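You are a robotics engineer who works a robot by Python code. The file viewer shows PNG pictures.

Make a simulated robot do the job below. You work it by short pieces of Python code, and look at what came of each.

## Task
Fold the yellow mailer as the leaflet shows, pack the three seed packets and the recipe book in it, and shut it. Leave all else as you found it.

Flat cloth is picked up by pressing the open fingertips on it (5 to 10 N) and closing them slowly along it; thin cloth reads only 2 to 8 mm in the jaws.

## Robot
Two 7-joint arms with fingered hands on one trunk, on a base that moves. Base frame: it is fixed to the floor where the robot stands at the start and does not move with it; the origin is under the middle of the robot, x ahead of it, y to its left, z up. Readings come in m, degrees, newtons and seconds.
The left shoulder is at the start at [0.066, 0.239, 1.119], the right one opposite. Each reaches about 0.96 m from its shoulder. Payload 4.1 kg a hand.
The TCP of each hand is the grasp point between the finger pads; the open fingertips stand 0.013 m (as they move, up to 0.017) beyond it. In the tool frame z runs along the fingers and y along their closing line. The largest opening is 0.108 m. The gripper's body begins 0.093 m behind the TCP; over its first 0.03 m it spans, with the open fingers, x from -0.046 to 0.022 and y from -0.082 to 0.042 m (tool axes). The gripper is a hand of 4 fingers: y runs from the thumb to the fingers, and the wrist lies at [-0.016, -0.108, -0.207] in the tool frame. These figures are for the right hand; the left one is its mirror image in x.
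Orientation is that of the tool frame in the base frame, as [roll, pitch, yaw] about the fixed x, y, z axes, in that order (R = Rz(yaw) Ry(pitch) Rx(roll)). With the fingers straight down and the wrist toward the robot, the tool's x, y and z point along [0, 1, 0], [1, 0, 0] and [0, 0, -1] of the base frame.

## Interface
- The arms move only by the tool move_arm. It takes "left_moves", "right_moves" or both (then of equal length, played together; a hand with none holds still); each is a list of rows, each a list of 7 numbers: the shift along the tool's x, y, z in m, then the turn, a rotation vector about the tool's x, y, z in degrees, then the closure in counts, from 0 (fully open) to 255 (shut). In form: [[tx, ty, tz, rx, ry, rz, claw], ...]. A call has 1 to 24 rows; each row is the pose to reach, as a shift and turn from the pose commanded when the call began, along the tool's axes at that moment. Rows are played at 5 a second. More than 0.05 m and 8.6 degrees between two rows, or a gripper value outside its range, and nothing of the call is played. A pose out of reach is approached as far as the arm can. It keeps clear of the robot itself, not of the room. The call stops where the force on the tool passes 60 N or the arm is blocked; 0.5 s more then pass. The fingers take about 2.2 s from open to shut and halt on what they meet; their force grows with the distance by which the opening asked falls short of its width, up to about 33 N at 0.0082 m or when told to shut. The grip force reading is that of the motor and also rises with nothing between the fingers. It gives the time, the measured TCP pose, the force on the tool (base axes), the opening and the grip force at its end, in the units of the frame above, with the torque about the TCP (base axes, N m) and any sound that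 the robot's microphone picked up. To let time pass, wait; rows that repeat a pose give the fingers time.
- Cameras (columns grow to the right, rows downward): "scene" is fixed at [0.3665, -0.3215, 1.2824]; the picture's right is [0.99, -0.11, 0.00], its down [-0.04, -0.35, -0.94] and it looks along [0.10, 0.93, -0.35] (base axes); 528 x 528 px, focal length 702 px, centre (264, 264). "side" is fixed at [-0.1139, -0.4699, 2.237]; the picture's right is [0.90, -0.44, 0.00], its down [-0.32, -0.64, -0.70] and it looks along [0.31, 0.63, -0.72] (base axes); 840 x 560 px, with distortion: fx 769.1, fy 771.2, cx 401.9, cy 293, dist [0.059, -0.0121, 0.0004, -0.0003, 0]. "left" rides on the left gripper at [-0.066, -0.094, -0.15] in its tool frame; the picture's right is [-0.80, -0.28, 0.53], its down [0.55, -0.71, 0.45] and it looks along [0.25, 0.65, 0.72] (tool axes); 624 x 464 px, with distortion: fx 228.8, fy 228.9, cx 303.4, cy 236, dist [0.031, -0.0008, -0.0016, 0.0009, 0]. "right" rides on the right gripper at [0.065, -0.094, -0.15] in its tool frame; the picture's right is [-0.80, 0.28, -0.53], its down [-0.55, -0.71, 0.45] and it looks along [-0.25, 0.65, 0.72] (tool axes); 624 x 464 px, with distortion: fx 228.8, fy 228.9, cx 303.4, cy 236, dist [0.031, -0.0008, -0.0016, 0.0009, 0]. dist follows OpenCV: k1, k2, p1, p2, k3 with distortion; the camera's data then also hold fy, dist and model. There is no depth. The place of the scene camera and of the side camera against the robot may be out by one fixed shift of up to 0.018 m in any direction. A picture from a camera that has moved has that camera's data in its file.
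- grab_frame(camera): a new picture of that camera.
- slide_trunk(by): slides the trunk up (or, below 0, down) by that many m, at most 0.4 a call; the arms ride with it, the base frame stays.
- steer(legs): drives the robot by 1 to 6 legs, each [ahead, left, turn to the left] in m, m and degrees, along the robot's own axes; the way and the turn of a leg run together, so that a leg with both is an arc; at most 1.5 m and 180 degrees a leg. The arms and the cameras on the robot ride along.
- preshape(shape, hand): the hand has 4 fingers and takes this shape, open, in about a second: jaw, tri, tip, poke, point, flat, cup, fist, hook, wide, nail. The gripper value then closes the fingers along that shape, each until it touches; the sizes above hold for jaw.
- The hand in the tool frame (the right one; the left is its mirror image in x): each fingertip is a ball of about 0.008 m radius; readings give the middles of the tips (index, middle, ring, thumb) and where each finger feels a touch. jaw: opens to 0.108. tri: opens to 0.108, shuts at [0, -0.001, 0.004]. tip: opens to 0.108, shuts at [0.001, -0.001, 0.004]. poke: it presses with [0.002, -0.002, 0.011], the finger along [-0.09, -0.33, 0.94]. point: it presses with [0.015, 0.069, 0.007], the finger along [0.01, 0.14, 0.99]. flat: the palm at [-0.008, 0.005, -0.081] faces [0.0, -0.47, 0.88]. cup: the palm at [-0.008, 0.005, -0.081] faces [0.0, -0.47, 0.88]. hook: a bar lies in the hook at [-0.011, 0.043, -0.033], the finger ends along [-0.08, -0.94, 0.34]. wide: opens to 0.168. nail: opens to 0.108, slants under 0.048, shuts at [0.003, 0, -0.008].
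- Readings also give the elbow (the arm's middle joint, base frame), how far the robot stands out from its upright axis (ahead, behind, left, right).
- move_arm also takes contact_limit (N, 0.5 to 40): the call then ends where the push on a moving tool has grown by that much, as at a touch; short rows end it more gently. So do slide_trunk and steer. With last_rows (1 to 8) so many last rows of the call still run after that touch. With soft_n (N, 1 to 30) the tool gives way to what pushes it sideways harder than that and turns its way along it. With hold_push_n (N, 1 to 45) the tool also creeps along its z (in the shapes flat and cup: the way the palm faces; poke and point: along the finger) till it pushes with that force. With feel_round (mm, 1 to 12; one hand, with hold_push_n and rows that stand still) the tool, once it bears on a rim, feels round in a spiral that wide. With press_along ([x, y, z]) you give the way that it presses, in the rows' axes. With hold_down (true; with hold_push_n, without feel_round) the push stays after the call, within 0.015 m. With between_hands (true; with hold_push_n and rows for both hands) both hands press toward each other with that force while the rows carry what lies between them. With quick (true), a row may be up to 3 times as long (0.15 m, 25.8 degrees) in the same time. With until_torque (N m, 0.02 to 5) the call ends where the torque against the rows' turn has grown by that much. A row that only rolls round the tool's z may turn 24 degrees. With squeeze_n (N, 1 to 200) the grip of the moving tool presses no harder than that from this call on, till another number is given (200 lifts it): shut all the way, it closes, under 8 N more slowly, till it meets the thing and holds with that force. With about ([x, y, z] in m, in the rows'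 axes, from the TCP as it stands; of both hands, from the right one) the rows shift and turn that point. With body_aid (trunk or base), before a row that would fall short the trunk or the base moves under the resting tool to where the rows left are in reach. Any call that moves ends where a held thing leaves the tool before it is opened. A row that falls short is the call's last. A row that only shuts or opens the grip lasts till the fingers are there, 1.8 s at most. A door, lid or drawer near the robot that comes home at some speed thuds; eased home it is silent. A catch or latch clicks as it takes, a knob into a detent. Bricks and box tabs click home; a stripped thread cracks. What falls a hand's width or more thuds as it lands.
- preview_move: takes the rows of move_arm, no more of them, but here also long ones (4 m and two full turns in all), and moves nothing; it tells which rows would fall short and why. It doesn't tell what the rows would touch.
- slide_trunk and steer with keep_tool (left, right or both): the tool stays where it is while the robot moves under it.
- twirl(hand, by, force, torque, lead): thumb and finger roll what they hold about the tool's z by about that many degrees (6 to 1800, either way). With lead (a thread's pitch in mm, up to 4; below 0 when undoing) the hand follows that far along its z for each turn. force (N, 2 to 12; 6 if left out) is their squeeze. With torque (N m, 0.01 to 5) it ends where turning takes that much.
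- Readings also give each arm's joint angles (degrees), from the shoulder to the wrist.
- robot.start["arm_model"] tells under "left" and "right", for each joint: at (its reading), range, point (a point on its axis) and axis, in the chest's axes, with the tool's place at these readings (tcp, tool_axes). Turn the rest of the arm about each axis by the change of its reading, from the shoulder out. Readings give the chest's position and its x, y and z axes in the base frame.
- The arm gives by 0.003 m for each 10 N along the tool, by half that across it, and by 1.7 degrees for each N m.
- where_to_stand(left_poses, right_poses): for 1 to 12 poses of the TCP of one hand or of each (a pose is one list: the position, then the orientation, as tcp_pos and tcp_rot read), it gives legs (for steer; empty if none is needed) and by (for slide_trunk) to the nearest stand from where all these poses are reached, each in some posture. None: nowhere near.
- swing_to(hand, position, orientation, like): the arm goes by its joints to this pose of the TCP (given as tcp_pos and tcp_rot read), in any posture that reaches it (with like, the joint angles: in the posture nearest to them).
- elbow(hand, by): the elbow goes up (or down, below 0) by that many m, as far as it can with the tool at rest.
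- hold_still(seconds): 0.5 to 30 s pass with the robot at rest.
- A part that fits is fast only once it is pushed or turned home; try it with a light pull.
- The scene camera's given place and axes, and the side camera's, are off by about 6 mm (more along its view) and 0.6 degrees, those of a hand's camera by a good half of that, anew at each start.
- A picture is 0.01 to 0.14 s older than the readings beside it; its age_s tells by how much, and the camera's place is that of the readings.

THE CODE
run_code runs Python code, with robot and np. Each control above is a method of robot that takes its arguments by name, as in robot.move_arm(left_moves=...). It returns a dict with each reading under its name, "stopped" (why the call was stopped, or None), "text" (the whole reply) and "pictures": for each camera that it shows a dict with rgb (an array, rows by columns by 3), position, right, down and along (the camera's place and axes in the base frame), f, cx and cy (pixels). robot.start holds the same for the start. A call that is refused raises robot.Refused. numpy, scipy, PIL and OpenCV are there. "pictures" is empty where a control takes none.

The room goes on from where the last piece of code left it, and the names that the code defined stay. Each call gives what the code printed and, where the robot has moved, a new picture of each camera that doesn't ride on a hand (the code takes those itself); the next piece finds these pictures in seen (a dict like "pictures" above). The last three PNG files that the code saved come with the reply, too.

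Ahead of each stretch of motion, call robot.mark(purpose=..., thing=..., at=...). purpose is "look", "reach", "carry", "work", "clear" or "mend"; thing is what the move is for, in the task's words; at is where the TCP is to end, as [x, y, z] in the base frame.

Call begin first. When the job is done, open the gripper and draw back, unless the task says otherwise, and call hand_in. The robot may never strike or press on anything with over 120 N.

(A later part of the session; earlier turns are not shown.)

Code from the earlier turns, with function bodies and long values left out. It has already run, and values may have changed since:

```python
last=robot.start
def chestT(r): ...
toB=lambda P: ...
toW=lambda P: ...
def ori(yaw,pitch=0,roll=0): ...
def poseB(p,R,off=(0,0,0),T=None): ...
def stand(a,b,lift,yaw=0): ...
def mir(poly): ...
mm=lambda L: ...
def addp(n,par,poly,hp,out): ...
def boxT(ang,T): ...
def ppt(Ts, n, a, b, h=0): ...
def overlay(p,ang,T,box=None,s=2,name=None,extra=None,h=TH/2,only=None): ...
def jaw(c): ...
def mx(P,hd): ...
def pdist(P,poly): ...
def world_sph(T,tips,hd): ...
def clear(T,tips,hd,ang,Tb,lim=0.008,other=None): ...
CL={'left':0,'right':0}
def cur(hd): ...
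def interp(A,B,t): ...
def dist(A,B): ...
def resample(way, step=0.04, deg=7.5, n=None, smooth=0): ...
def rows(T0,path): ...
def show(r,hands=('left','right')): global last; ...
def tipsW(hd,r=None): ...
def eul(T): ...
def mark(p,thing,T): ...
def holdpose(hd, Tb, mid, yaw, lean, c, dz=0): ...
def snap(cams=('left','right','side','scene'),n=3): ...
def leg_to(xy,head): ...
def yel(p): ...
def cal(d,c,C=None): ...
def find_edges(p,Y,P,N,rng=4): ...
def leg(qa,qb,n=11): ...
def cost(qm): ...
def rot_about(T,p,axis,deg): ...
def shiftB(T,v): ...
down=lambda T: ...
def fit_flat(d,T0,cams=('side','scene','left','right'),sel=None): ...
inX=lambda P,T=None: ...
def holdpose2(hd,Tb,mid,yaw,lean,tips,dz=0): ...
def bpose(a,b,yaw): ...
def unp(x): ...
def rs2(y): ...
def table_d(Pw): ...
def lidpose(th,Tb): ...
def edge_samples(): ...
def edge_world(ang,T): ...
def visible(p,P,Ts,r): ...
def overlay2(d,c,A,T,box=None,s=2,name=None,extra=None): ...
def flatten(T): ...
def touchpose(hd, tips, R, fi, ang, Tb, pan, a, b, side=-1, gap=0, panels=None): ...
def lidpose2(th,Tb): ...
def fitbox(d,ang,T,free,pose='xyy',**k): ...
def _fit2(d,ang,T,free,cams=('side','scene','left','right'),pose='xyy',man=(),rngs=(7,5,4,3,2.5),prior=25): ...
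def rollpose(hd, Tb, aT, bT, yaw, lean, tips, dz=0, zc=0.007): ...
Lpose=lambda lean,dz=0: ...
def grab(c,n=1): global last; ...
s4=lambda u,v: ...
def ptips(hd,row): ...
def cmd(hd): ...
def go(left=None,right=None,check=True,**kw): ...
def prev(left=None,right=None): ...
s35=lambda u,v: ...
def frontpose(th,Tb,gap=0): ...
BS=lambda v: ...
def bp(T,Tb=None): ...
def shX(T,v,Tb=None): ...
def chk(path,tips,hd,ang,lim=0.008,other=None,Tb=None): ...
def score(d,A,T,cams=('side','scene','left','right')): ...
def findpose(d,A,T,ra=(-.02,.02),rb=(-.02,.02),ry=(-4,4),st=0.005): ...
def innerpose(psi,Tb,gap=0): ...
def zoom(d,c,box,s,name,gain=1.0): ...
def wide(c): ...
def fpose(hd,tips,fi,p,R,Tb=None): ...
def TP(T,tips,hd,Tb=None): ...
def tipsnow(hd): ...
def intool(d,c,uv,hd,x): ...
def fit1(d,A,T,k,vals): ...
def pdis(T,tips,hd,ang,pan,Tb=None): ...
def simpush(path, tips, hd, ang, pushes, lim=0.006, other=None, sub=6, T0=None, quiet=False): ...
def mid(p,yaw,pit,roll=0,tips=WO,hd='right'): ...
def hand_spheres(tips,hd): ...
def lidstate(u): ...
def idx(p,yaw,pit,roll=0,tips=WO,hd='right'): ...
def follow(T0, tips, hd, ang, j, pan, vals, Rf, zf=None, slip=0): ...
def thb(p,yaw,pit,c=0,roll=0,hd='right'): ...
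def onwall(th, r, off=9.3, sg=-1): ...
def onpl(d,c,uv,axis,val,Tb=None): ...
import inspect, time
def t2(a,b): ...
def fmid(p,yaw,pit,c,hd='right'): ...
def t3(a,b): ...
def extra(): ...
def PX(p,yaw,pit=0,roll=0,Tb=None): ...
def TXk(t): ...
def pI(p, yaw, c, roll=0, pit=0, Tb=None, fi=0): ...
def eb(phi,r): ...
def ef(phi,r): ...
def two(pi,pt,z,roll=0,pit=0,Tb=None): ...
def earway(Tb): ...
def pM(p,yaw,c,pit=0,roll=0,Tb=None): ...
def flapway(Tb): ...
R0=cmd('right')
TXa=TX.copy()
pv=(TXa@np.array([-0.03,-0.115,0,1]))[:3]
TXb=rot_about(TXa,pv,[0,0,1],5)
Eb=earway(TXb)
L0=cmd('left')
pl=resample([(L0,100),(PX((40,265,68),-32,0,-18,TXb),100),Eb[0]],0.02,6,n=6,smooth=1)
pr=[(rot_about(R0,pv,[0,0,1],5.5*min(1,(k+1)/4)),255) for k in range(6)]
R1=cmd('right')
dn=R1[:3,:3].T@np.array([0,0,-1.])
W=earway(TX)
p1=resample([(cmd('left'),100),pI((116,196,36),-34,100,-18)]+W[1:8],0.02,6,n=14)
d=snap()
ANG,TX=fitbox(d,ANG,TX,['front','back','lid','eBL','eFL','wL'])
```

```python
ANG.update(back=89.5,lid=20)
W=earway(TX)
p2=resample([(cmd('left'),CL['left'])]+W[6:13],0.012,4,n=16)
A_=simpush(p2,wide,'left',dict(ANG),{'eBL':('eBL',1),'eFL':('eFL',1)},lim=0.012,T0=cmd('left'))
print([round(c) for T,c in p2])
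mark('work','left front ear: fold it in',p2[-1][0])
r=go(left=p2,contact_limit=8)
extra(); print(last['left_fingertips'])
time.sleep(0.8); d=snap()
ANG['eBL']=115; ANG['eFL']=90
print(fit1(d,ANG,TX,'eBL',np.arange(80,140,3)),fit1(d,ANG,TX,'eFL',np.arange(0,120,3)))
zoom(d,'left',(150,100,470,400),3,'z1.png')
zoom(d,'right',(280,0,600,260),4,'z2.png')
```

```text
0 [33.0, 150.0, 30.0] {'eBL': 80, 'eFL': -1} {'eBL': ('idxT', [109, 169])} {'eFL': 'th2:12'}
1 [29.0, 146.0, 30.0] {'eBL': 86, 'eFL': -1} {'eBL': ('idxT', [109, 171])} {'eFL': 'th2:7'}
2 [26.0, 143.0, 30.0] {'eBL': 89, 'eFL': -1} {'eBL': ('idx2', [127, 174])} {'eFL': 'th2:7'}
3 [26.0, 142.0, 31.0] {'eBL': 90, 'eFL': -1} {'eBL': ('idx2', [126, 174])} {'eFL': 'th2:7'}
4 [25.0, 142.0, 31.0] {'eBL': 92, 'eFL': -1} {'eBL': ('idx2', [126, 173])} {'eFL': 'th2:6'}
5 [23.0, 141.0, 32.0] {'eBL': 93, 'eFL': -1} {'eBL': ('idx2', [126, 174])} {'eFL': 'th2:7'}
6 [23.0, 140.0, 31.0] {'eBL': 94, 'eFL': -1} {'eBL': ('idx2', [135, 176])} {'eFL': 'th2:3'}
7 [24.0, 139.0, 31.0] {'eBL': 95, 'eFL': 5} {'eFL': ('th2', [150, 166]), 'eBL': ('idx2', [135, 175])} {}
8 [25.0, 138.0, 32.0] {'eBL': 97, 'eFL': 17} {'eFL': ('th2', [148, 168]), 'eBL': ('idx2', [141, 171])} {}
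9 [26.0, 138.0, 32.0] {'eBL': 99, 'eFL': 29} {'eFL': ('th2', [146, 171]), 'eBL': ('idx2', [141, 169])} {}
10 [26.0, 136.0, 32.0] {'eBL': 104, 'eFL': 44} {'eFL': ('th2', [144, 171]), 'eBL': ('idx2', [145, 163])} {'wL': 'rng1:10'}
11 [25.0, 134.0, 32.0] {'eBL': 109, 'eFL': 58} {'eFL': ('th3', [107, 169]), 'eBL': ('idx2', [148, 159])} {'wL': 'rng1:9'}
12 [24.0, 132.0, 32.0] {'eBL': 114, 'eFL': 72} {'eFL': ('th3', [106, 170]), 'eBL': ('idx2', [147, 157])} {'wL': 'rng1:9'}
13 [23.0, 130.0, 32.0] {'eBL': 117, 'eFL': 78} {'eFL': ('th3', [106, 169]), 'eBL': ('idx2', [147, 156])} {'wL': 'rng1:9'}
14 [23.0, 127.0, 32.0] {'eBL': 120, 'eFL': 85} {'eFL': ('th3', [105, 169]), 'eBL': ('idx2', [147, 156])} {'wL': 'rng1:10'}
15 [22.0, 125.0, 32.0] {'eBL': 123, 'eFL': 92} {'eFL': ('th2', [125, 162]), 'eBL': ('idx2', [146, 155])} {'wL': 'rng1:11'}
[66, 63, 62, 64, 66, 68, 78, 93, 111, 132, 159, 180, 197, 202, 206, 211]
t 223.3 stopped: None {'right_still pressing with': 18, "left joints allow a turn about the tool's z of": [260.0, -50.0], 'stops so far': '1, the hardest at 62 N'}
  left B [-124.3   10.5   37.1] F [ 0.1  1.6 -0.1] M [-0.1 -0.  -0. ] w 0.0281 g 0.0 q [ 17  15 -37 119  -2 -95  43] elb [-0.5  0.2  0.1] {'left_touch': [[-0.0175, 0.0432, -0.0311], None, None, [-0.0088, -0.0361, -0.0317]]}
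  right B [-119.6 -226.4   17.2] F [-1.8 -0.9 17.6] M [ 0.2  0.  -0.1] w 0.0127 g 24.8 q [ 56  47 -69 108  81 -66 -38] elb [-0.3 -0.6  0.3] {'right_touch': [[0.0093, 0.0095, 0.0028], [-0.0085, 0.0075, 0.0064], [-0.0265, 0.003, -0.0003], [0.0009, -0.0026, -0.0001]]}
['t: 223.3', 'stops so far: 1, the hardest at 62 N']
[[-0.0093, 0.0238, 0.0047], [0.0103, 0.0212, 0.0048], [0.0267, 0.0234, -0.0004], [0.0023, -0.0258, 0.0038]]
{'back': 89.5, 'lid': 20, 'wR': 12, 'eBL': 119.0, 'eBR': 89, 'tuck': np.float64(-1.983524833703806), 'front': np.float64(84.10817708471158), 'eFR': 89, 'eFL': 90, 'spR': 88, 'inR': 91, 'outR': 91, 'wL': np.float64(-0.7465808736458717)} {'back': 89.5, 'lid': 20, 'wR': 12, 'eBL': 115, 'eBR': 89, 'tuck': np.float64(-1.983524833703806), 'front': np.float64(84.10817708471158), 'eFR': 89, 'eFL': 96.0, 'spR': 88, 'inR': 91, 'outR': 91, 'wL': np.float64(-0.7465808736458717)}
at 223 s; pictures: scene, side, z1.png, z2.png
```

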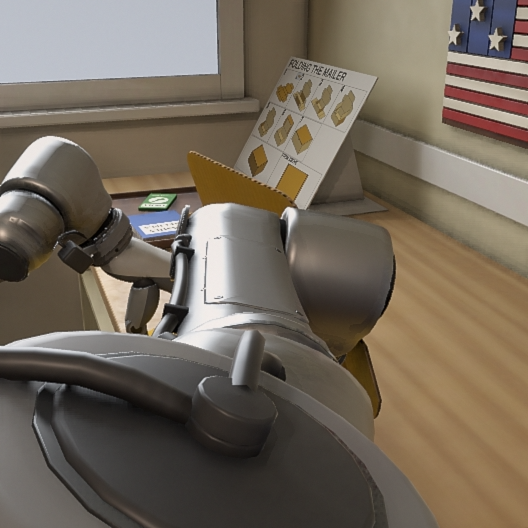

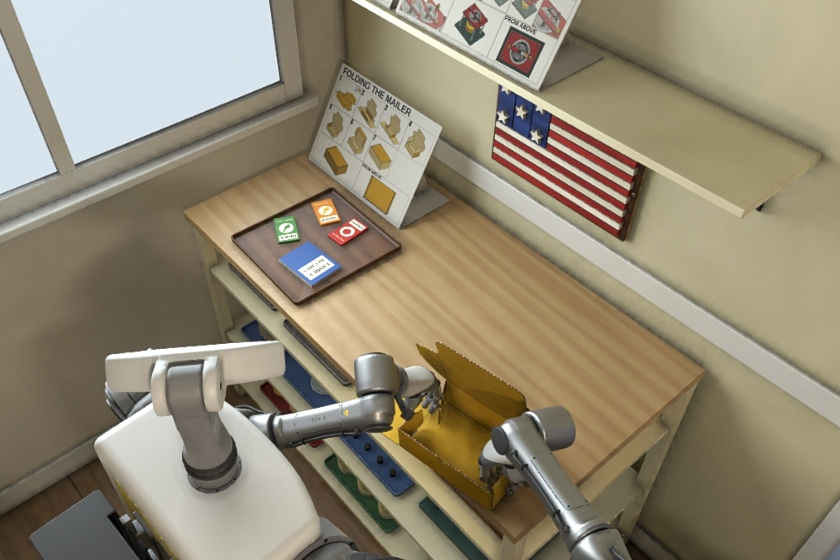

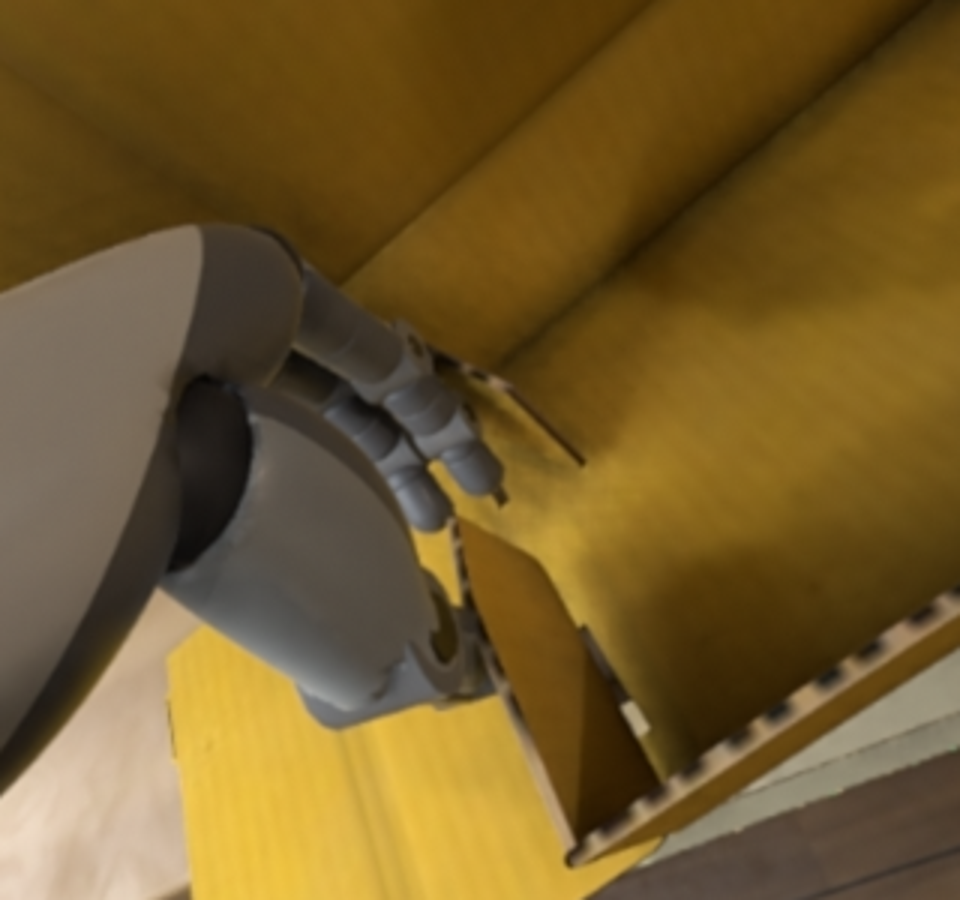

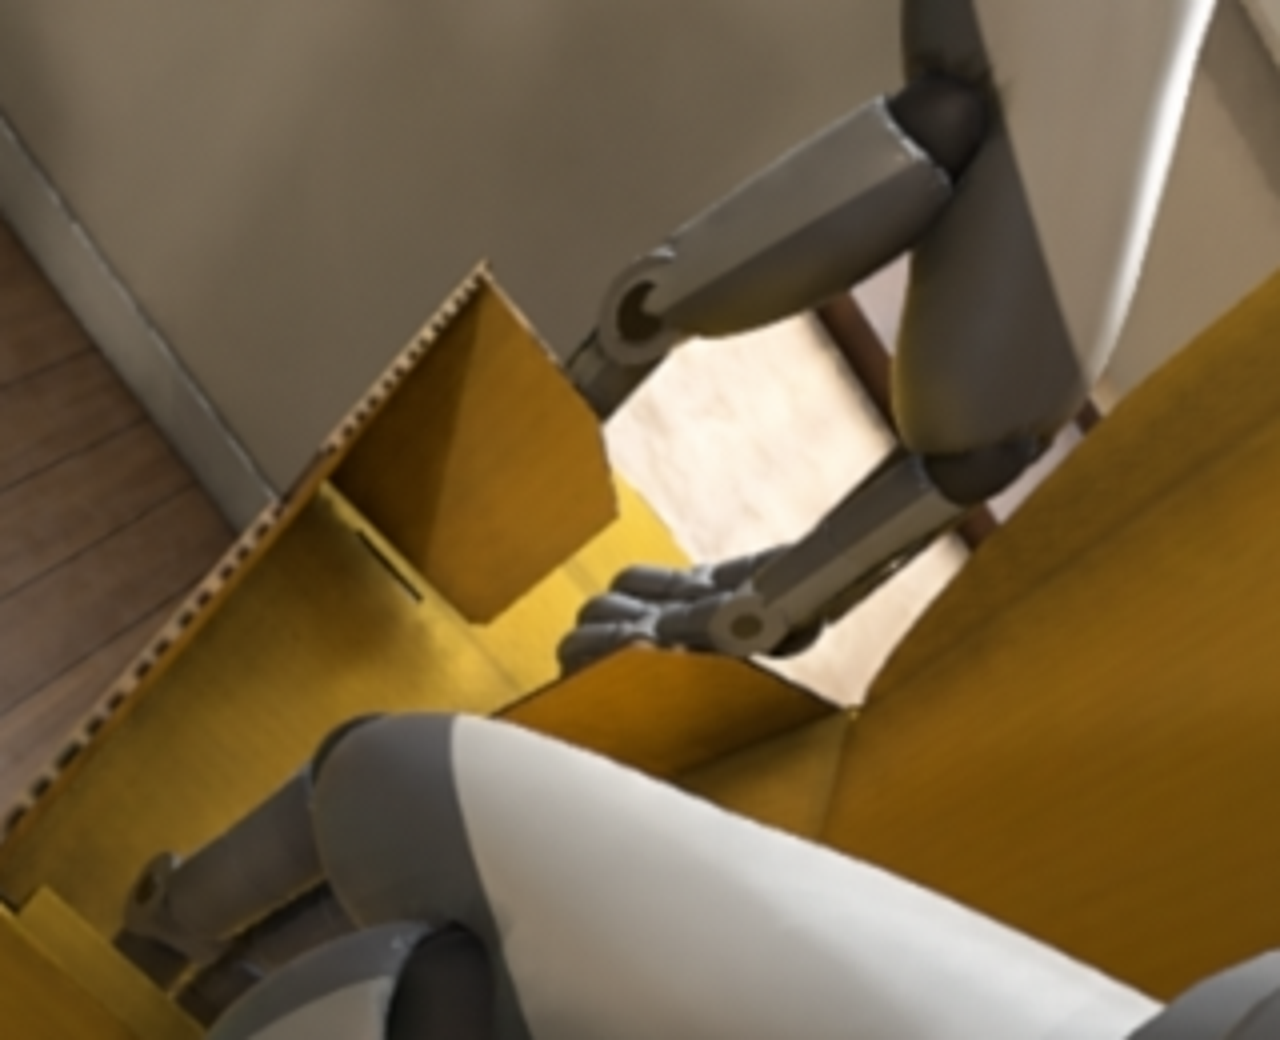

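```python
ANG.update(eBL=119,eFL=96)
print(bp(cmd('left')))
w3=[(cmd('left'),211),(PX((-4,101,35),-5,0),208),(PX((-6,86,34),-2,2),190),(PX((-7,76,33),0,3),160),(PX((-8,70,32),1,4),138)]
p3=resample(w3,0.008,4,n=10)
A_=simpush(p3,wide,'left',dict(ANG),{'eBL':('eBL',1),'eFL':('eFL',1)},lim=0.012,T0=cmd('left'))
print([round(c) for T,c in p3])
```

```text
([-2.0, 118.0, 36.0], 'yaw/pitch/roll', [-8.0, -0.0, 0.0])
0 [21.0, 120.0, 32.0] {'eBL': 128, 'eFL': 99} {'eBL': ('idx2', [147, 157]), 'eFL': ('th2', [126, 160])} {'wL': 'rng1:11'}
1 [21.0, 116.0, 32.0] {'eBL': 132, 'eFL': 106} {'eBL': ('idx2', [146, 158]), 'eFL': ('th2', [125, 159])} {'wL': 'rng1:12'}
2 [20.0, 111.0, 31.0] {'eBL': 136, 'eFL': 113} {'eBL': ('idx1', [150, 160]), 'eFL': ('th2', [125, 158])} {}
3 [21.0, 107.0, 31.0] {'eBL': 139, 'eFL': 120} {'eBL': ('idx2', [146, 162]), 'eFL': ('th2', [125, 158])} {}
4 [22.0, 102.0, 31.0] {'eBL': 143, 'eFL': 127} {'eBL': ('idx2', [146, 166]), 'eFL': ('th2', [124, 157])} {}
5 [23.0, 98.0, 31.0] {'eBL': 145, 'eFL': 134} {'eBL': ('idx2', [147, 167]), 'eFL': ('th2', [124, 158])} {}
6 [25.0, 93.0, 31.0] {'eBL': 148, 'eFL': 142} {'eBL': ('idx2', [143, 171]), 'eFL': ('th2', [123, 158])} {'lid': 'mid1:12'}
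7 [29.0, 89.0, 31.0] {'eBL': 152, 'eFL': 150} {'eBL': ('mid2', [149, 148]), 'eFL': ('th2', [123, 157])} {'lid': 'mid1:10', 'wL': 'rng1:12'}
8 [34.0, 85.0, 31.0] {'eBL': 156, 'eFL': 159} {'eBL': ('mid2', [150, 151]), 'eFL': ('th2', [123, 158])} {'lid': 'mid1:9', 'wL': 'rng1:11'}
9 [39.0, 81.0, 31.0] {'eBL': 159, 'eFL': 167} {'eBL': ('mid2', [147, 151]), 'eFL': ('th2', [122, 159])} {'front': 'th2:10', 'lid': 'mid1:7', 'wL': 'rng2:11'}
[210, 209, 208, 205, 199, 194, 185, 171, 155, 138]
at 223 s; pictures: scene, side
```

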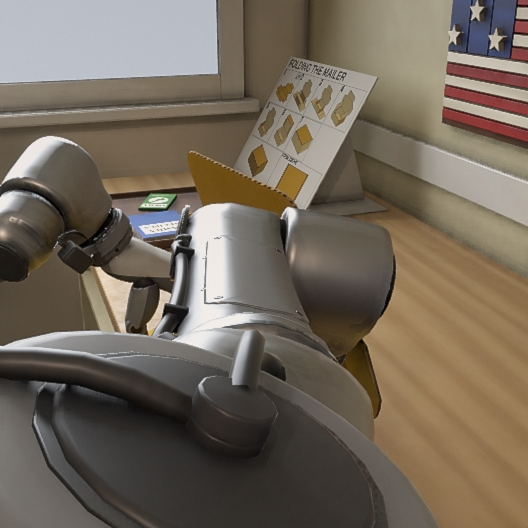

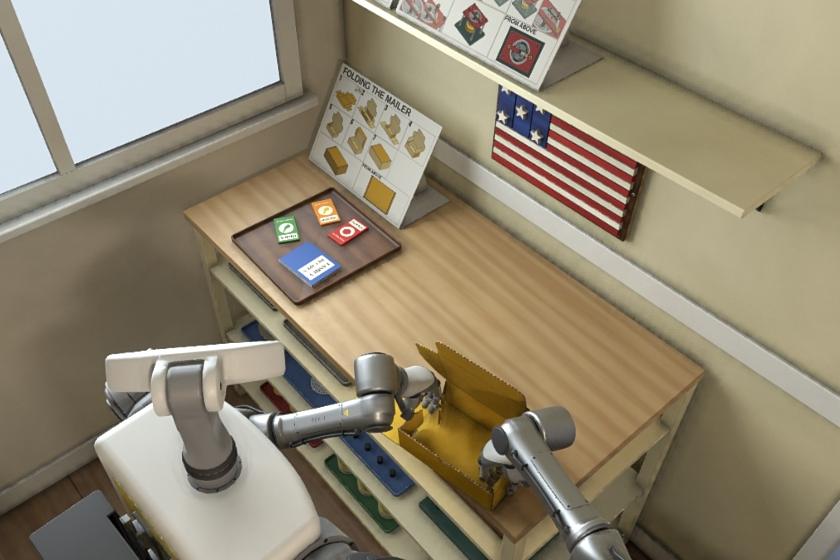

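```python
w3=[(cmd('left'),211),(PX((-3,101,35),-5,0),208),(PX((-4,86,34),-2,2),190),(PX((-4,76,33),0,3),160),(PX((-5,70,32),1,4),138)]
p3=resample(w3,0.008,4,n=10)
mark('work','left ears: bend them well over',p3[-1][0])
r=go(left=p3,contact_limit=8)
extra(); print(last['left_fingertips'])
time.sleep(0.8); d=snap()
ANG['eBL']=160; ANG['eFL']=160
print(fit1(d,ANG,TX,'eBL',np.arange(130,180,2))['eBL'],fit1(d,ANG,TX,'eFL',np.arange(130,180,2))['eFL'])
zoom(d,'left',(150,100,470,400),3,'z1.png')
zoom(d,'right',(280,0,600,260),4,'z2.png')
```

```text
t 225.8 stopped: None {'right_still pressing with': 18, "left joints allow a turn about the tool's z of": [280.0, -40.0], 'stops so far': '1, the hardest at 62 N'}
  left B [-120.4  -39.1   32.3] F [ 0.7 -0.5 -0.3] M [ 0. -0.  0.] w 0.0802 g 0.9 q [ 20  11 -46 113 -13 -97  57] elb [-0.5  0.2  0.1] {'left_touch': [[-0.0135, 0.0615, -0.0132], None, None, [0.0027, -0.0649, -0.0208]]}
  right B [-119.6 -226.4   17.2] F [-0.9 -0.2 17.7] M [ 0.2  0.  -0.1] w 0.0127 g 25.4 q [ 56  47 -69 108  82 -66 -38] elb [-0.3 -0.6  0.3] {'right_touch': [[0.0102, 0.0092, 0.0035], [-0.0082, 0.0079, 0.0059], [-0.027, 0.0033, 0.0003], [0.0009, -0.0036, -0.0007]]}
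['t: 225.8', 'stops so far: 1, the hardest at 62 N']
[[-0.009, 0.0517, 0.0038], [0.0101, 0.0457, 0.0035], [0.0274, 0.045, 0.0002], [0.0064, -0.0506, 0.0019]]
132.0 178.0
at 226 s; pictures: scene, side, z1.png, z2.png
```

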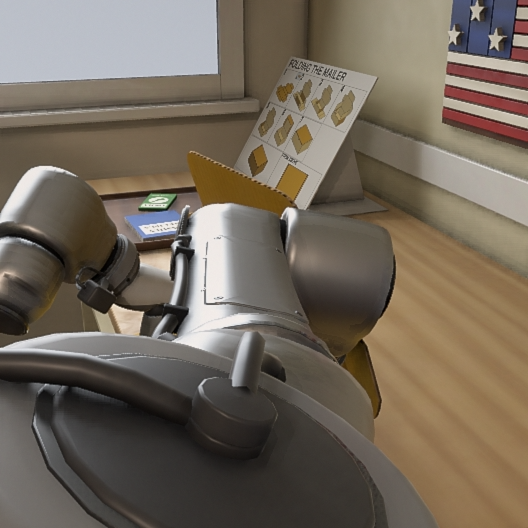

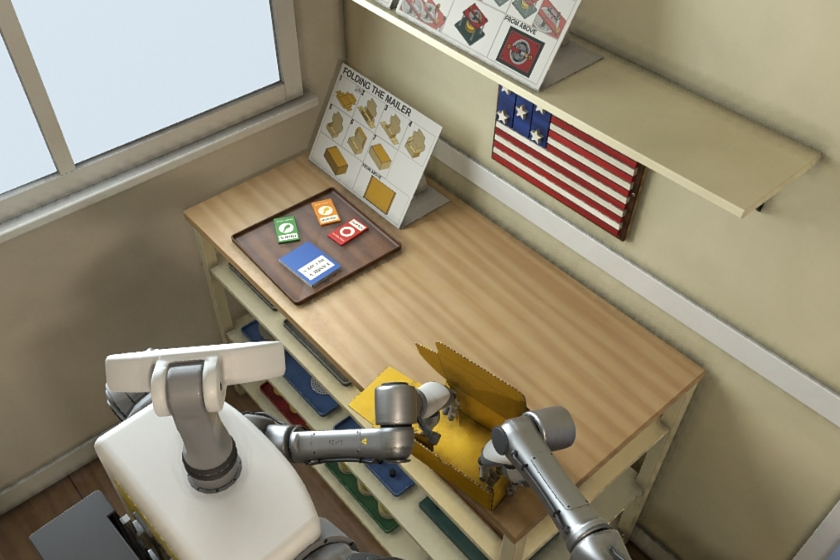

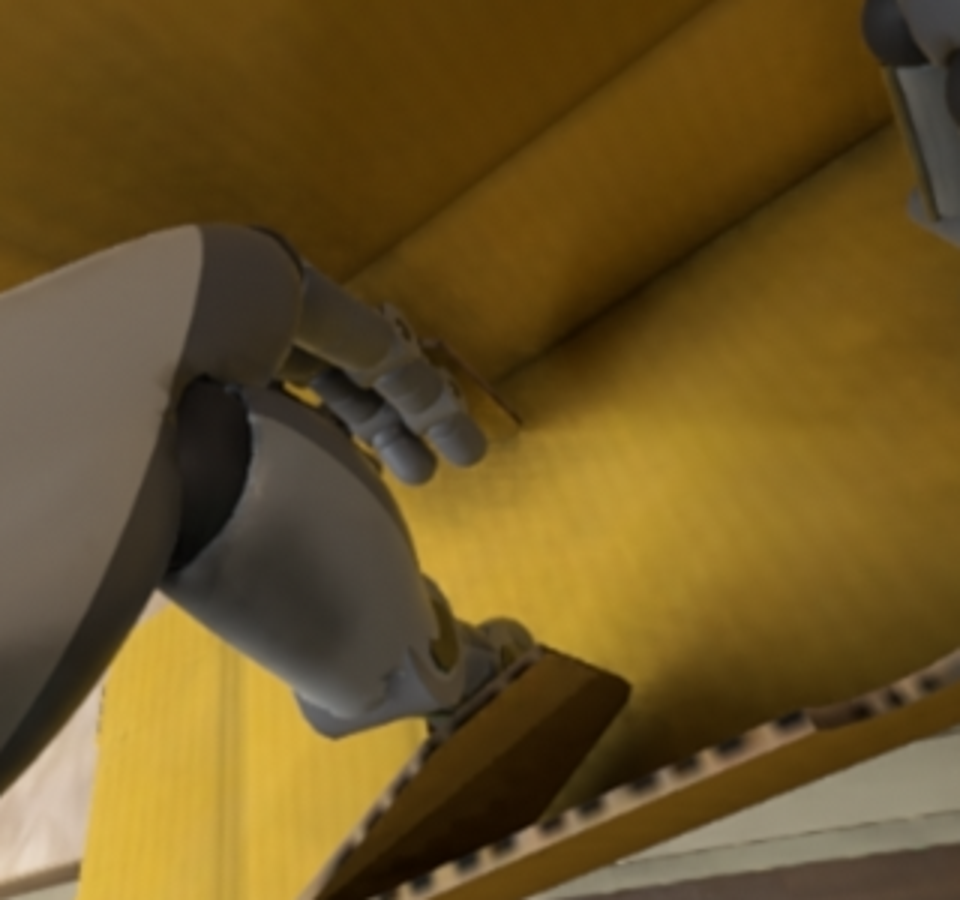

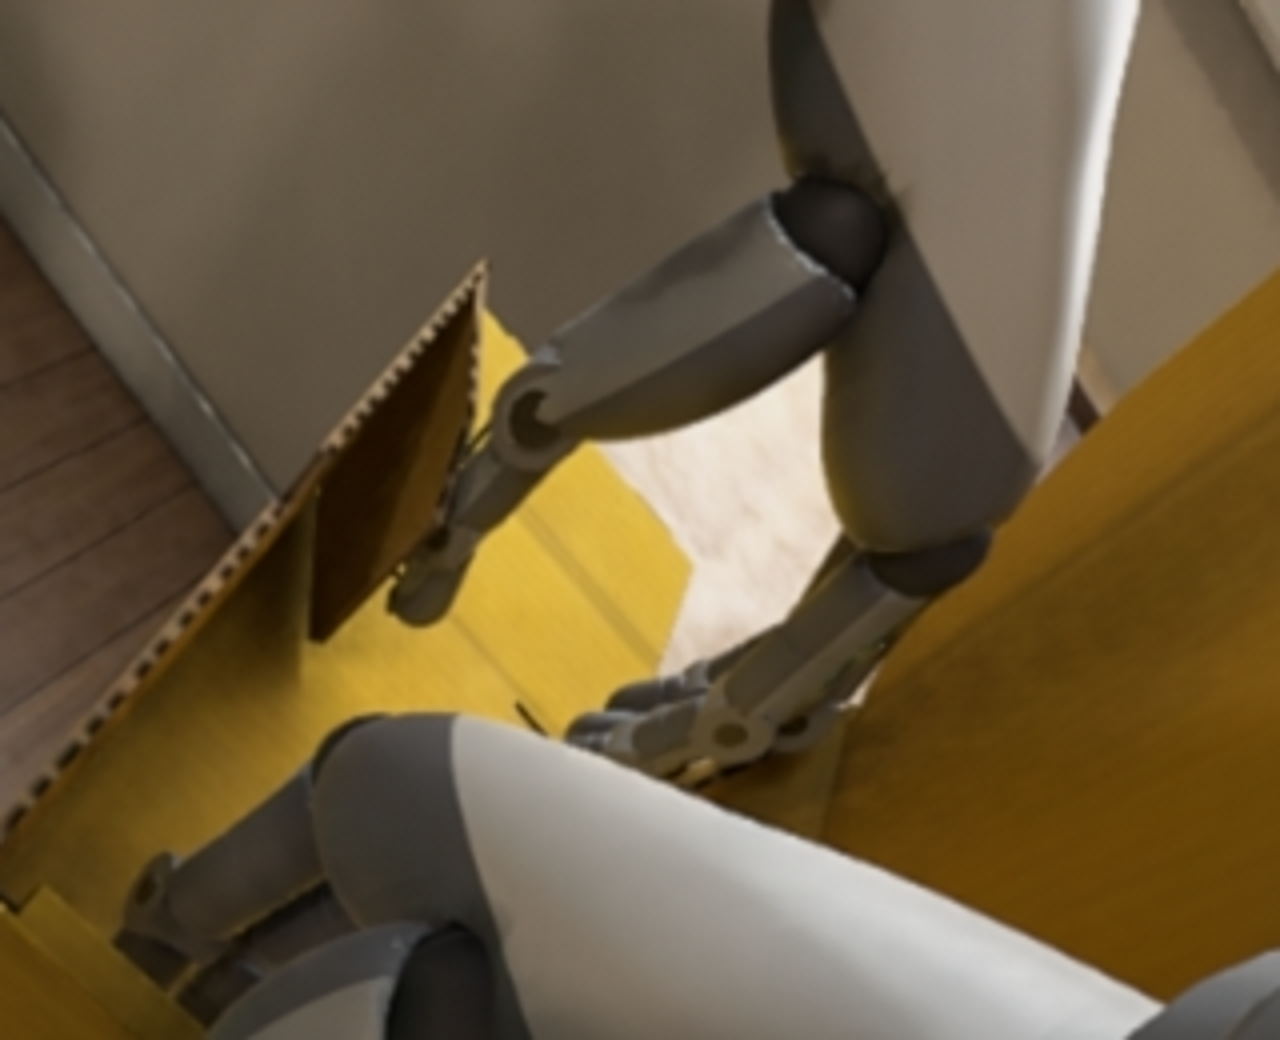

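```python
for nm,uv,h in [('front',(360,328.3),(-76.3,114.8)),('back',(324,241.7),(76.3,114.8))]:
    p=np.array(onpl(d,'left',uv,2,6)); print(nm,p, np.degrees(np.arctan2(abs(p[0]-h[0]),p[1]-h[1])))
ANG.update(eBL=85,eFL=85)
w4=[(cmd('left'),138),(PX((-5,110,33),0,4),138),(PX((-6,160,35),-2,4),138),pM((42,222,40),-8,130,6)]
p4=resample(w4,0.012,4,n=13)
for T,c in p4: print(bp(T)[0],round(c),clear(T,wide(c),'left',{**ANG,'eBL':170,'eFL':170} if bp(T)[0][1]<135 else ANG,TX,0.012))
mark('clear','left ears',p4[-1][0])
r=go(left=p4)
extra()
time.sleep(0.8); d=snap()
ANG=fit1(d,ANG,TX,'eBL',np.arange(50,120,2)); ANG=fit1(d,ANG,TX,'eFL',np.arange(50,120,2))
ANG,TX=fitbox(d,ANG,TX,['front','back','lid','eBL','eFL','wL'])
overlay2(d,'left',ANG,TX,s=2,name='o_left.png')
overlay2(d,'right',ANG,TX,box=(280,0,600,260),s=4,name='o_right.png')
```

```text
front [-45.3  50.5   6. ] 154.2605827289784
back [45.7 49.7  6. ] 154.82431288093954
[-5.0, 81.0, 32.0] 138 {'back': 'mid2:10', 'lid': 'mid1:4', 'eBL': 'mid2:6', 'eFL': 'th2:7', 'wL': 'rng1:7'}
[-5.0, 93.0, 32.0] 138 {'back': 'mid2:10', 'lid': 'mid1:4', 'eBL': 'mid2:8', 'eFL': 'th2:9', 'wL': 'mid1:5'}
[-5.0, 104.0, 33.0] 138 {'back': 'mid2:10', 'lid': 'mid1:6', 'eBL': 'mid2:10', 'eFL': 'th2:12', 'wL': 'mid1:4'}
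[-5.0, 116.0, 33.0] 138 {'wL': 'mid1:4'}
[-5.0, 127.0, 34.0] 138 {'wL': 'mid1:4'}
[-6.0, 139.0, 34.0] 138 {'eBL': 'idx2:-0', 'wL': 'mid1:6'}
[-6.0, 150.0, 35.0] 138 {'eBL': 'idx2:10', 'wL': 'mid1:11'}
[-6.0, 162.0, 35.0] 138 {}
[-6.0, 173.0, 36.0] 136 {}
[-7.0, 185.0, 37.0] 135 {}
[-7.0, 196.0, 37.0] 133 {}
[-8.0, 208.0, 38.0] 132 {}
[-8.0, 219.0, 39.0] 130 {}
t 228.3 stopped: stopped in row 7 (left hand): the held thing left the tool; the commanded pose is now the measured one {'right_still pressing with': 18, "left joints allow a turn about the tool's z of": [320.0, -50.0], 'stops so far': '1, the hardest at 62 N', 'stopped in row 7 (left hand)': 'the held thing left the tool; the commanded pose is now the measured one'}
  left B [-128.3   23.3   33.4] F [ 0.  -0.5 -0.1] M [-0. -0. -0.] w 0.077 g 0.1 q [ 16  19 -41 120  -8 -94  53] elb [-0.5  0.2  0.1] {}
  right B [-119.6 -226.4   17.1] F [-1.8 -0.5 17.1] M [ 0.1  0.  -0.1] w 0.0127 g 24.6 q [ 56  47 -69 108  82 -66 -38] elb [-0.3 -0.6  0.3] {'right_touch': [[0.0099, 0.0089, 0.0042], [-0.0079, 0.0077, 0.0068], [-0.0272, 0.003, -0.0002], [0.0005, -0.0025, -0.0004]]}
['t: 228.3', 'stops so far: 1, the hardest at 62 N', 'stopped in row 7 (left hand): the held thing left the tool; the commanded pose is now the measured one']
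box [-105.4 -108.1    0. ] rpy [0.  0.  6.5] {'front': (84.4, 80), 'back': (89.0, 0), 'lid': (20.2, 0), 'eBL': (93.2, 80), 'eFL': (85.1, 71), 'wL': (0.5, 67)} res 0.59
at 228 s; pictures: scene, side, o_left.png, o_right.png
```

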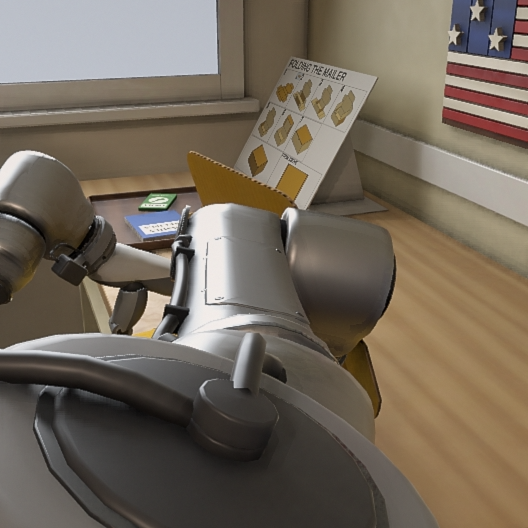

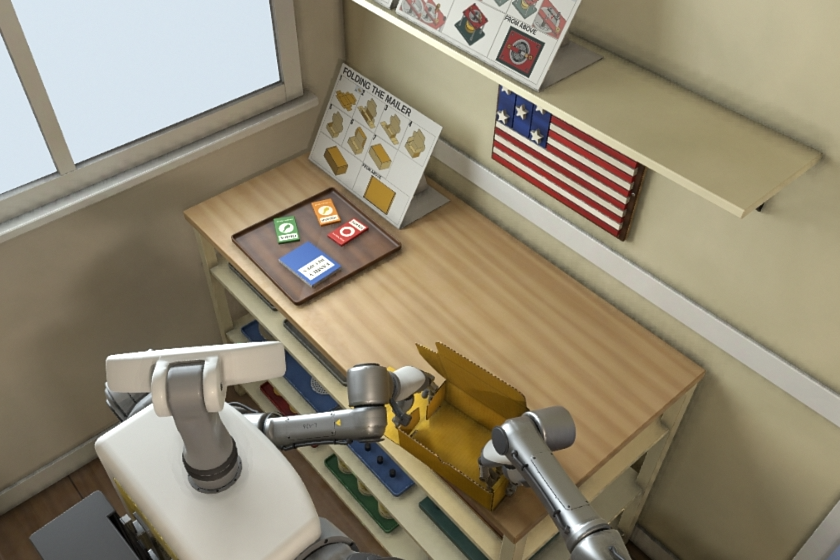

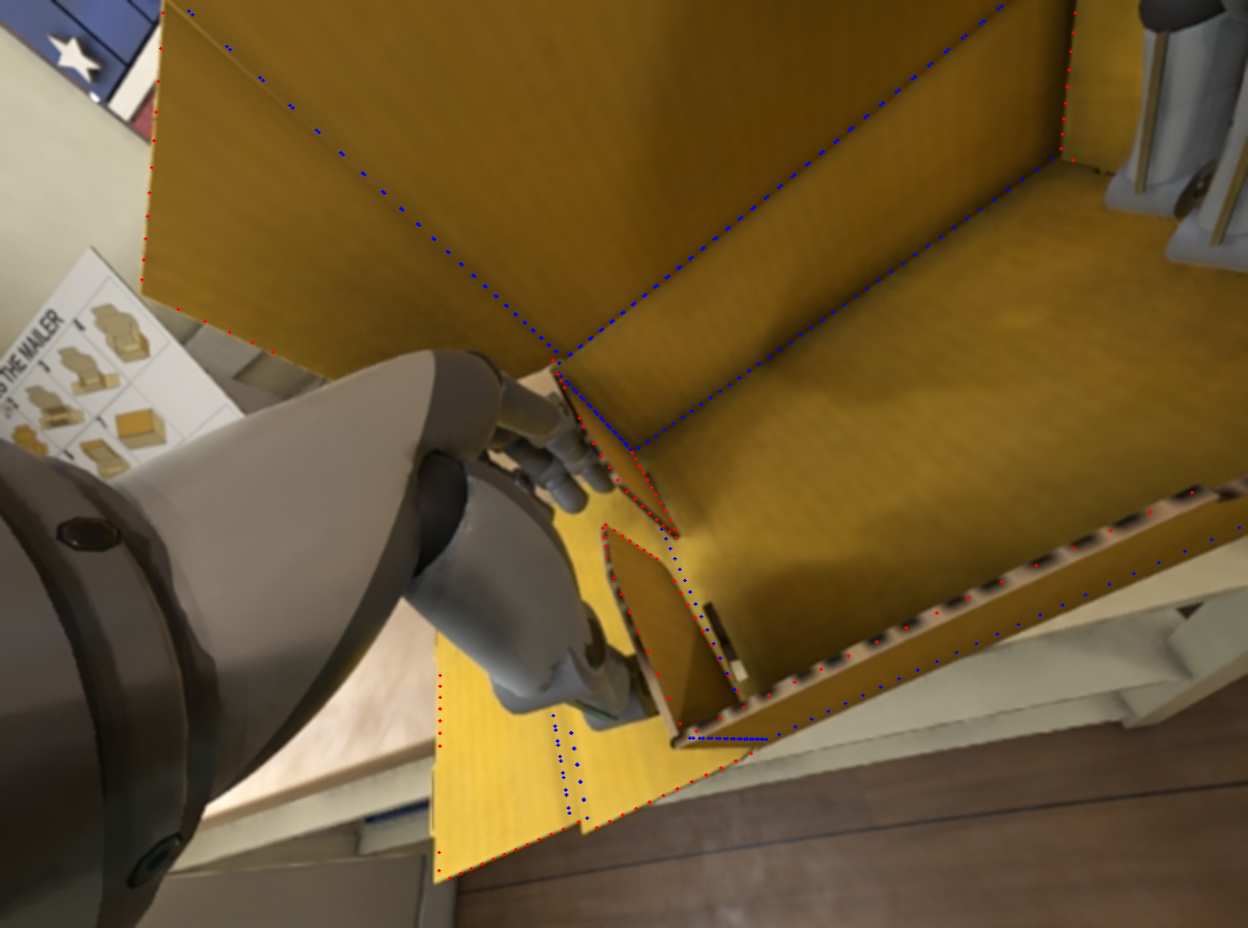

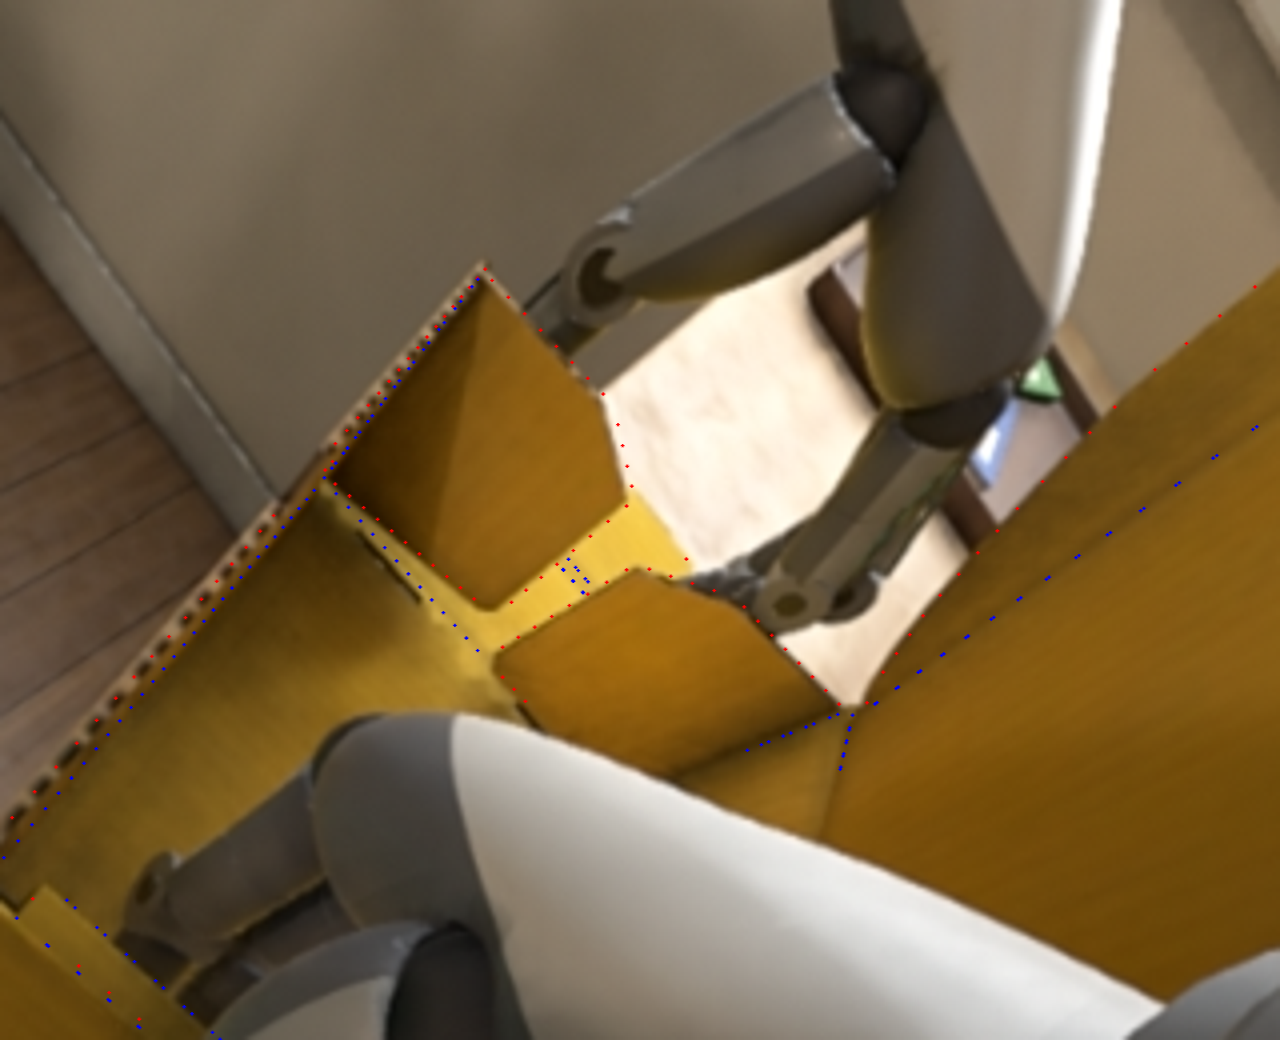

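```python
CL['left']=138
w5=[(cmd('left'),138),(PX((-8,175,36),-3,4),135),pM((35,232,44),-12,115,9),pM((-5,285,48),-27,70,20),pM((-62,308,22),-42,20,35),pM((-84,292,-17),-50,0,44),pM((-60,254,-24),-50,0,45)]
p5=resample(w5,0.03,6,n=16,smooth=1)
for T,c in p5: print(bp(T),round(c),TP(T,wide(c),'left') if False else '',clear(T,wide(c),'left',ANG,TX,0.025))
F=flapway(TX)
p6=resample([p5[-1]]+F[1:7],0.02,5,n=16)
A_=simpush(p6,wide,'left',{**ANG,'outL':0},{'outL':('inL',1)},lim=0.015,T0=p5[-1][0])
print(prev(left=p5))
```

```text
([-8.0, 159.0, 35.0], 'yaw/pitch/roll', [-2.0, 4.0, -0.0]) 136  {'eBL': 'idx2:24', 'outL': 'th3:21', 'wL': 'mid1:16'}
([-10.0, 184.0, 36.0], 'yaw/pitch/roll', [-5.0, 5.0, -0.0]) 131  {'outL': 'th3:22', 'spL': 'th3:22', 'inL': 'th3:23'}
([-15.0, 208.0, 38.0], 'yaw/pitch/roll', [-8.0, 7.0, -0.0]) 124  {'inL': 'th3:22'}
([-23.0, 232.0, 37.0], 'yaw/pitch/roll', [-12.0, 9.0, -0.0]) 114  {'inL': 'th3:19'}
([-33.0, 254.0, 35.0], 'yaw/pitch/roll', [-16.0, 12.0, -0.0]) 102  {'inL': 'th3:18'}
([-46.0, 273.0, 31.0], 'yaw/pitch/roll', [-20.0, 15.0, -0.0]) 90  {}
([-59.0, 291.0, 26.0], 'yaw/pitch/roll', [-24.0, 18.0, -0.0]) 78  {}
([-71.0, 305.0, 16.0], 'yaw/pitch/roll', [-28.0, 21.0, -0.0]) 66  {}
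([-82.0, 317.0, 5.0], 'yaw/pitch/roll', [-32.0, 25.0, -0.0]) 54  {}
([-94.0, 326.0, -9.0], 'yaw/pitch/roll', [-35.0, 28.0, -1.0]) 42  {}
([-105.0, 334.0, -24.0], 'yaw/pitch/roll', [-39.0, 32.0, -0.0]) 31  {'inL': 'idxT:24'}
([-113.0, 337.0, -42.0], 'yaw/pitch/roll', [-42.0, 35.0, -0.0]) 20  {'inL': 'idxT:18'}
([-120.0, 335.0, -63.0], 'yaw/pitch/roll', [-46.0, 39.0, -0.0]) 11  {'inL': 'idxT:15'}
([-122.0, 326.0, -85.0], 'yaw/pitch/roll', [-49.0, 43.0, -0.0]) 3  {'inL': 'midT:16'}
([-114.0, 308.0, -97.0], 'yaw/pitch/roll', [-50.0, 44.0, 0.0]) 0  {'inL': 'midT:7'}
([-101.0, 287.0, -102.0], 'yaw/pitch/roll', [-50.0, 45.0, 0.0]) 0  {'inL': 'mid2:-5', 'table': 'rngT:23'}
0 [-52.0, 243.0, -20.0] {'outL': 7} {'outL': ('mid2', [76, 272])} {'table': 'rngT:14'}
1 [-52.0, 245.0, -4.0] {'outL': 13} {'outL': ('mid2', [73, 271])} {'table': 'rngT:14'}
2 [-52.0, 245.0, 12.0] {'outL': 18} {'outL': ('mid2', [70, 271])} {}
3 [-51.0, 242.0, 25.0] {'outL': 23} {'outL': ('mid2', [69, 272])} {}
4 [-51.0, 238.0, 39.0] {'outL': 29} {'outL': ('mid2', [65, 269])} {}
5 [-50.0, 234.0, 53.0] {'outL': 34} {'outL': ('mid2', [63, 272])} {}
6 [-48.0, 226.0, 63.0] {'outL': 39} {'outL': ('idx2', [73, 251])} {}
7 [-47.0, 219.0, 74.0] {'outL': 45} {'outL': ('idx2', [71, 252])} {}
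8 [-46.0, 212.0, 84.0] {'outL': 50} {'outL': ('idxT', [62, 238])} {}
9 [-44.0, 203.0, 93.0] {'outL': 56} {'outL': ('idxT', [61, 239])} {}
10 [-42.0, 192.0, 99.0] {'outL': 61} {'outL': ('idxT', [59, 238])} {}
11 [-40.0, 182.0, 106.0] {'outL': 67} {'outL': ('idxT', [57, 239])} {}
12 [-38.0, 172.0, 114.0] {'outL': 72} {'outL': ('idxT', [56, 242])} {}
13 [-36.0, 157.0, 116.0] {'outL': 79} {'outL': ('idxT', [54, 240])} {}
14 [-34.0, 142.0, 119.0] {'outL': 85} {'outL': ('idxT', [53, 240])} {}
15 [-32.0, 128.0, 123.0] {'outL': 91} {'outL': ('idxT', [51, 242])} {}
every row is in reach
True
at 228 s; pictures: scene, side
```

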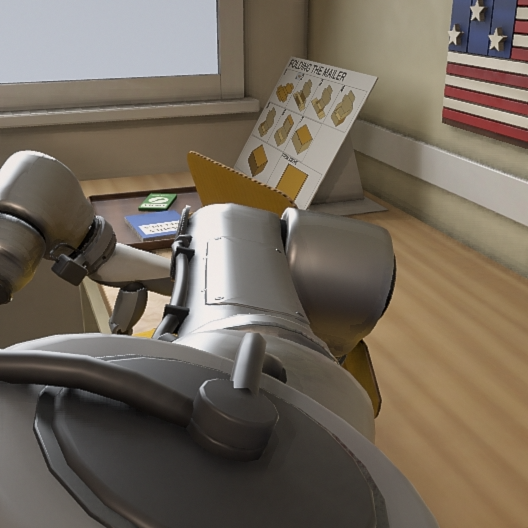

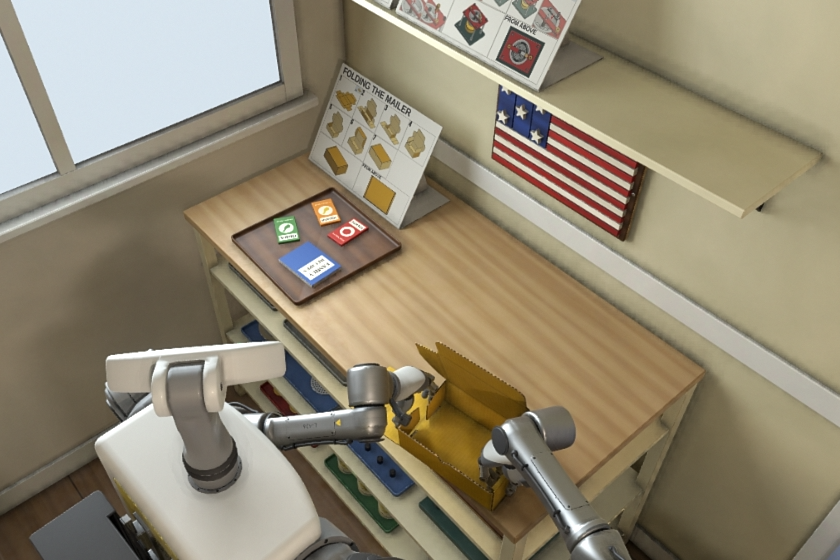

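```python
w5=[(cmd('left'),138),(PX((-8,175,37),-3,4),135),pM((35,232,46),-13,115,9),pM((-5,288,48),-32,70,20),pM((-58,314,18),-52,20,35),pM((-74,296,-26),-62,0,44),pM((-57,254,-34),-64,0,45)]
p5=resample(w5,0.03,6,n=17,smooth=1)
for T,c in p5: print(bp(T),round(c),clear(T,wide(c),'left',ANG,TX,0.02))
print(prev(left=p5))
```

```text
([-8.0, 160.0, 36.0], 'yaw/pitch/roll', [-2.0, 4.0, -0.0]) 136 {'wL': 'mid1:16'}
([-11.0, 186.0, 38.0], 'yaw/pitch/roll', [-5.0, 5.0, -0.0]) 131 {}
([-15.0, 212.0, 40.0], 'yaw/pitch/roll', [-9.0, 7.0, -0.0]) 123 {}
([-23.0, 235.0, 39.0], 'yaw/pitch/roll', [-14.0, 9.0, -0.0]) 113 {}
([-32.0, 256.0, 37.0], 'yaw/pitch/roll', [-18.0, 12.0, -0.0]) 103 {'inL': 'th3:20'}
([-43.0, 275.0, 33.0], 'yaw/pitch/roll', [-23.0, 15.0, -0.0]) 92 {}
([-54.0, 294.0, 29.0], 'yaw/pitch/roll', [-27.0, 17.0, -0.0]) 81 {}
([-63.0, 308.0, 20.0], 'yaw/pitch/roll', [-31.0, 20.0, -1.0]) 71 {}
([-73.0, 322.0, 10.0], 'yaw/pitch/roll', [-36.0, 23.0, -1.0]) 60 {}
([-81.0, 332.0, -2.0], 'yaw/pitch/roll', [-40.0, 26.0, -1.0]) 49 {}
([-90.0, 341.0, -16.0], 'yaw/pitch/roll', [-44.0, 29.0, -1.0]) 39 {}
([-97.0, 348.0, -31.0], 'yaw/pitch/roll', [-48.0, 33.0, -1.0]) 29 {}
([-103.0, 351.0, -48.0], 'yaw/pitch/roll', [-52.0, 36.0, -0.0]) 19 {}
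([-106.0, 348.0, -69.0], 'yaw/pitch/roll', [-56.0, 39.0, -0.0]) 11 {'inL': 'idxT:19'}
([-106.0, 339.0, -92.0], 'yaw/pitch/roll', [-60.0, 42.0, -0.0]) 4 {'inL': 'idxT:20'}
([-99.0, 319.0, -107.0], 'yaw/pitch/roll', [-63.0, 44.0, -0.0]) 0 {'inL': 'mid2:14'}
([-89.0, 296.0, -112.0], 'yaw/pitch/roll', [-64.0, 45.0, 0.0]) 0 {'inL': 'mid2:4', 'table': 'rngT:17'}
every row is in reach
True
at 228 s; pictures: scene, side
```

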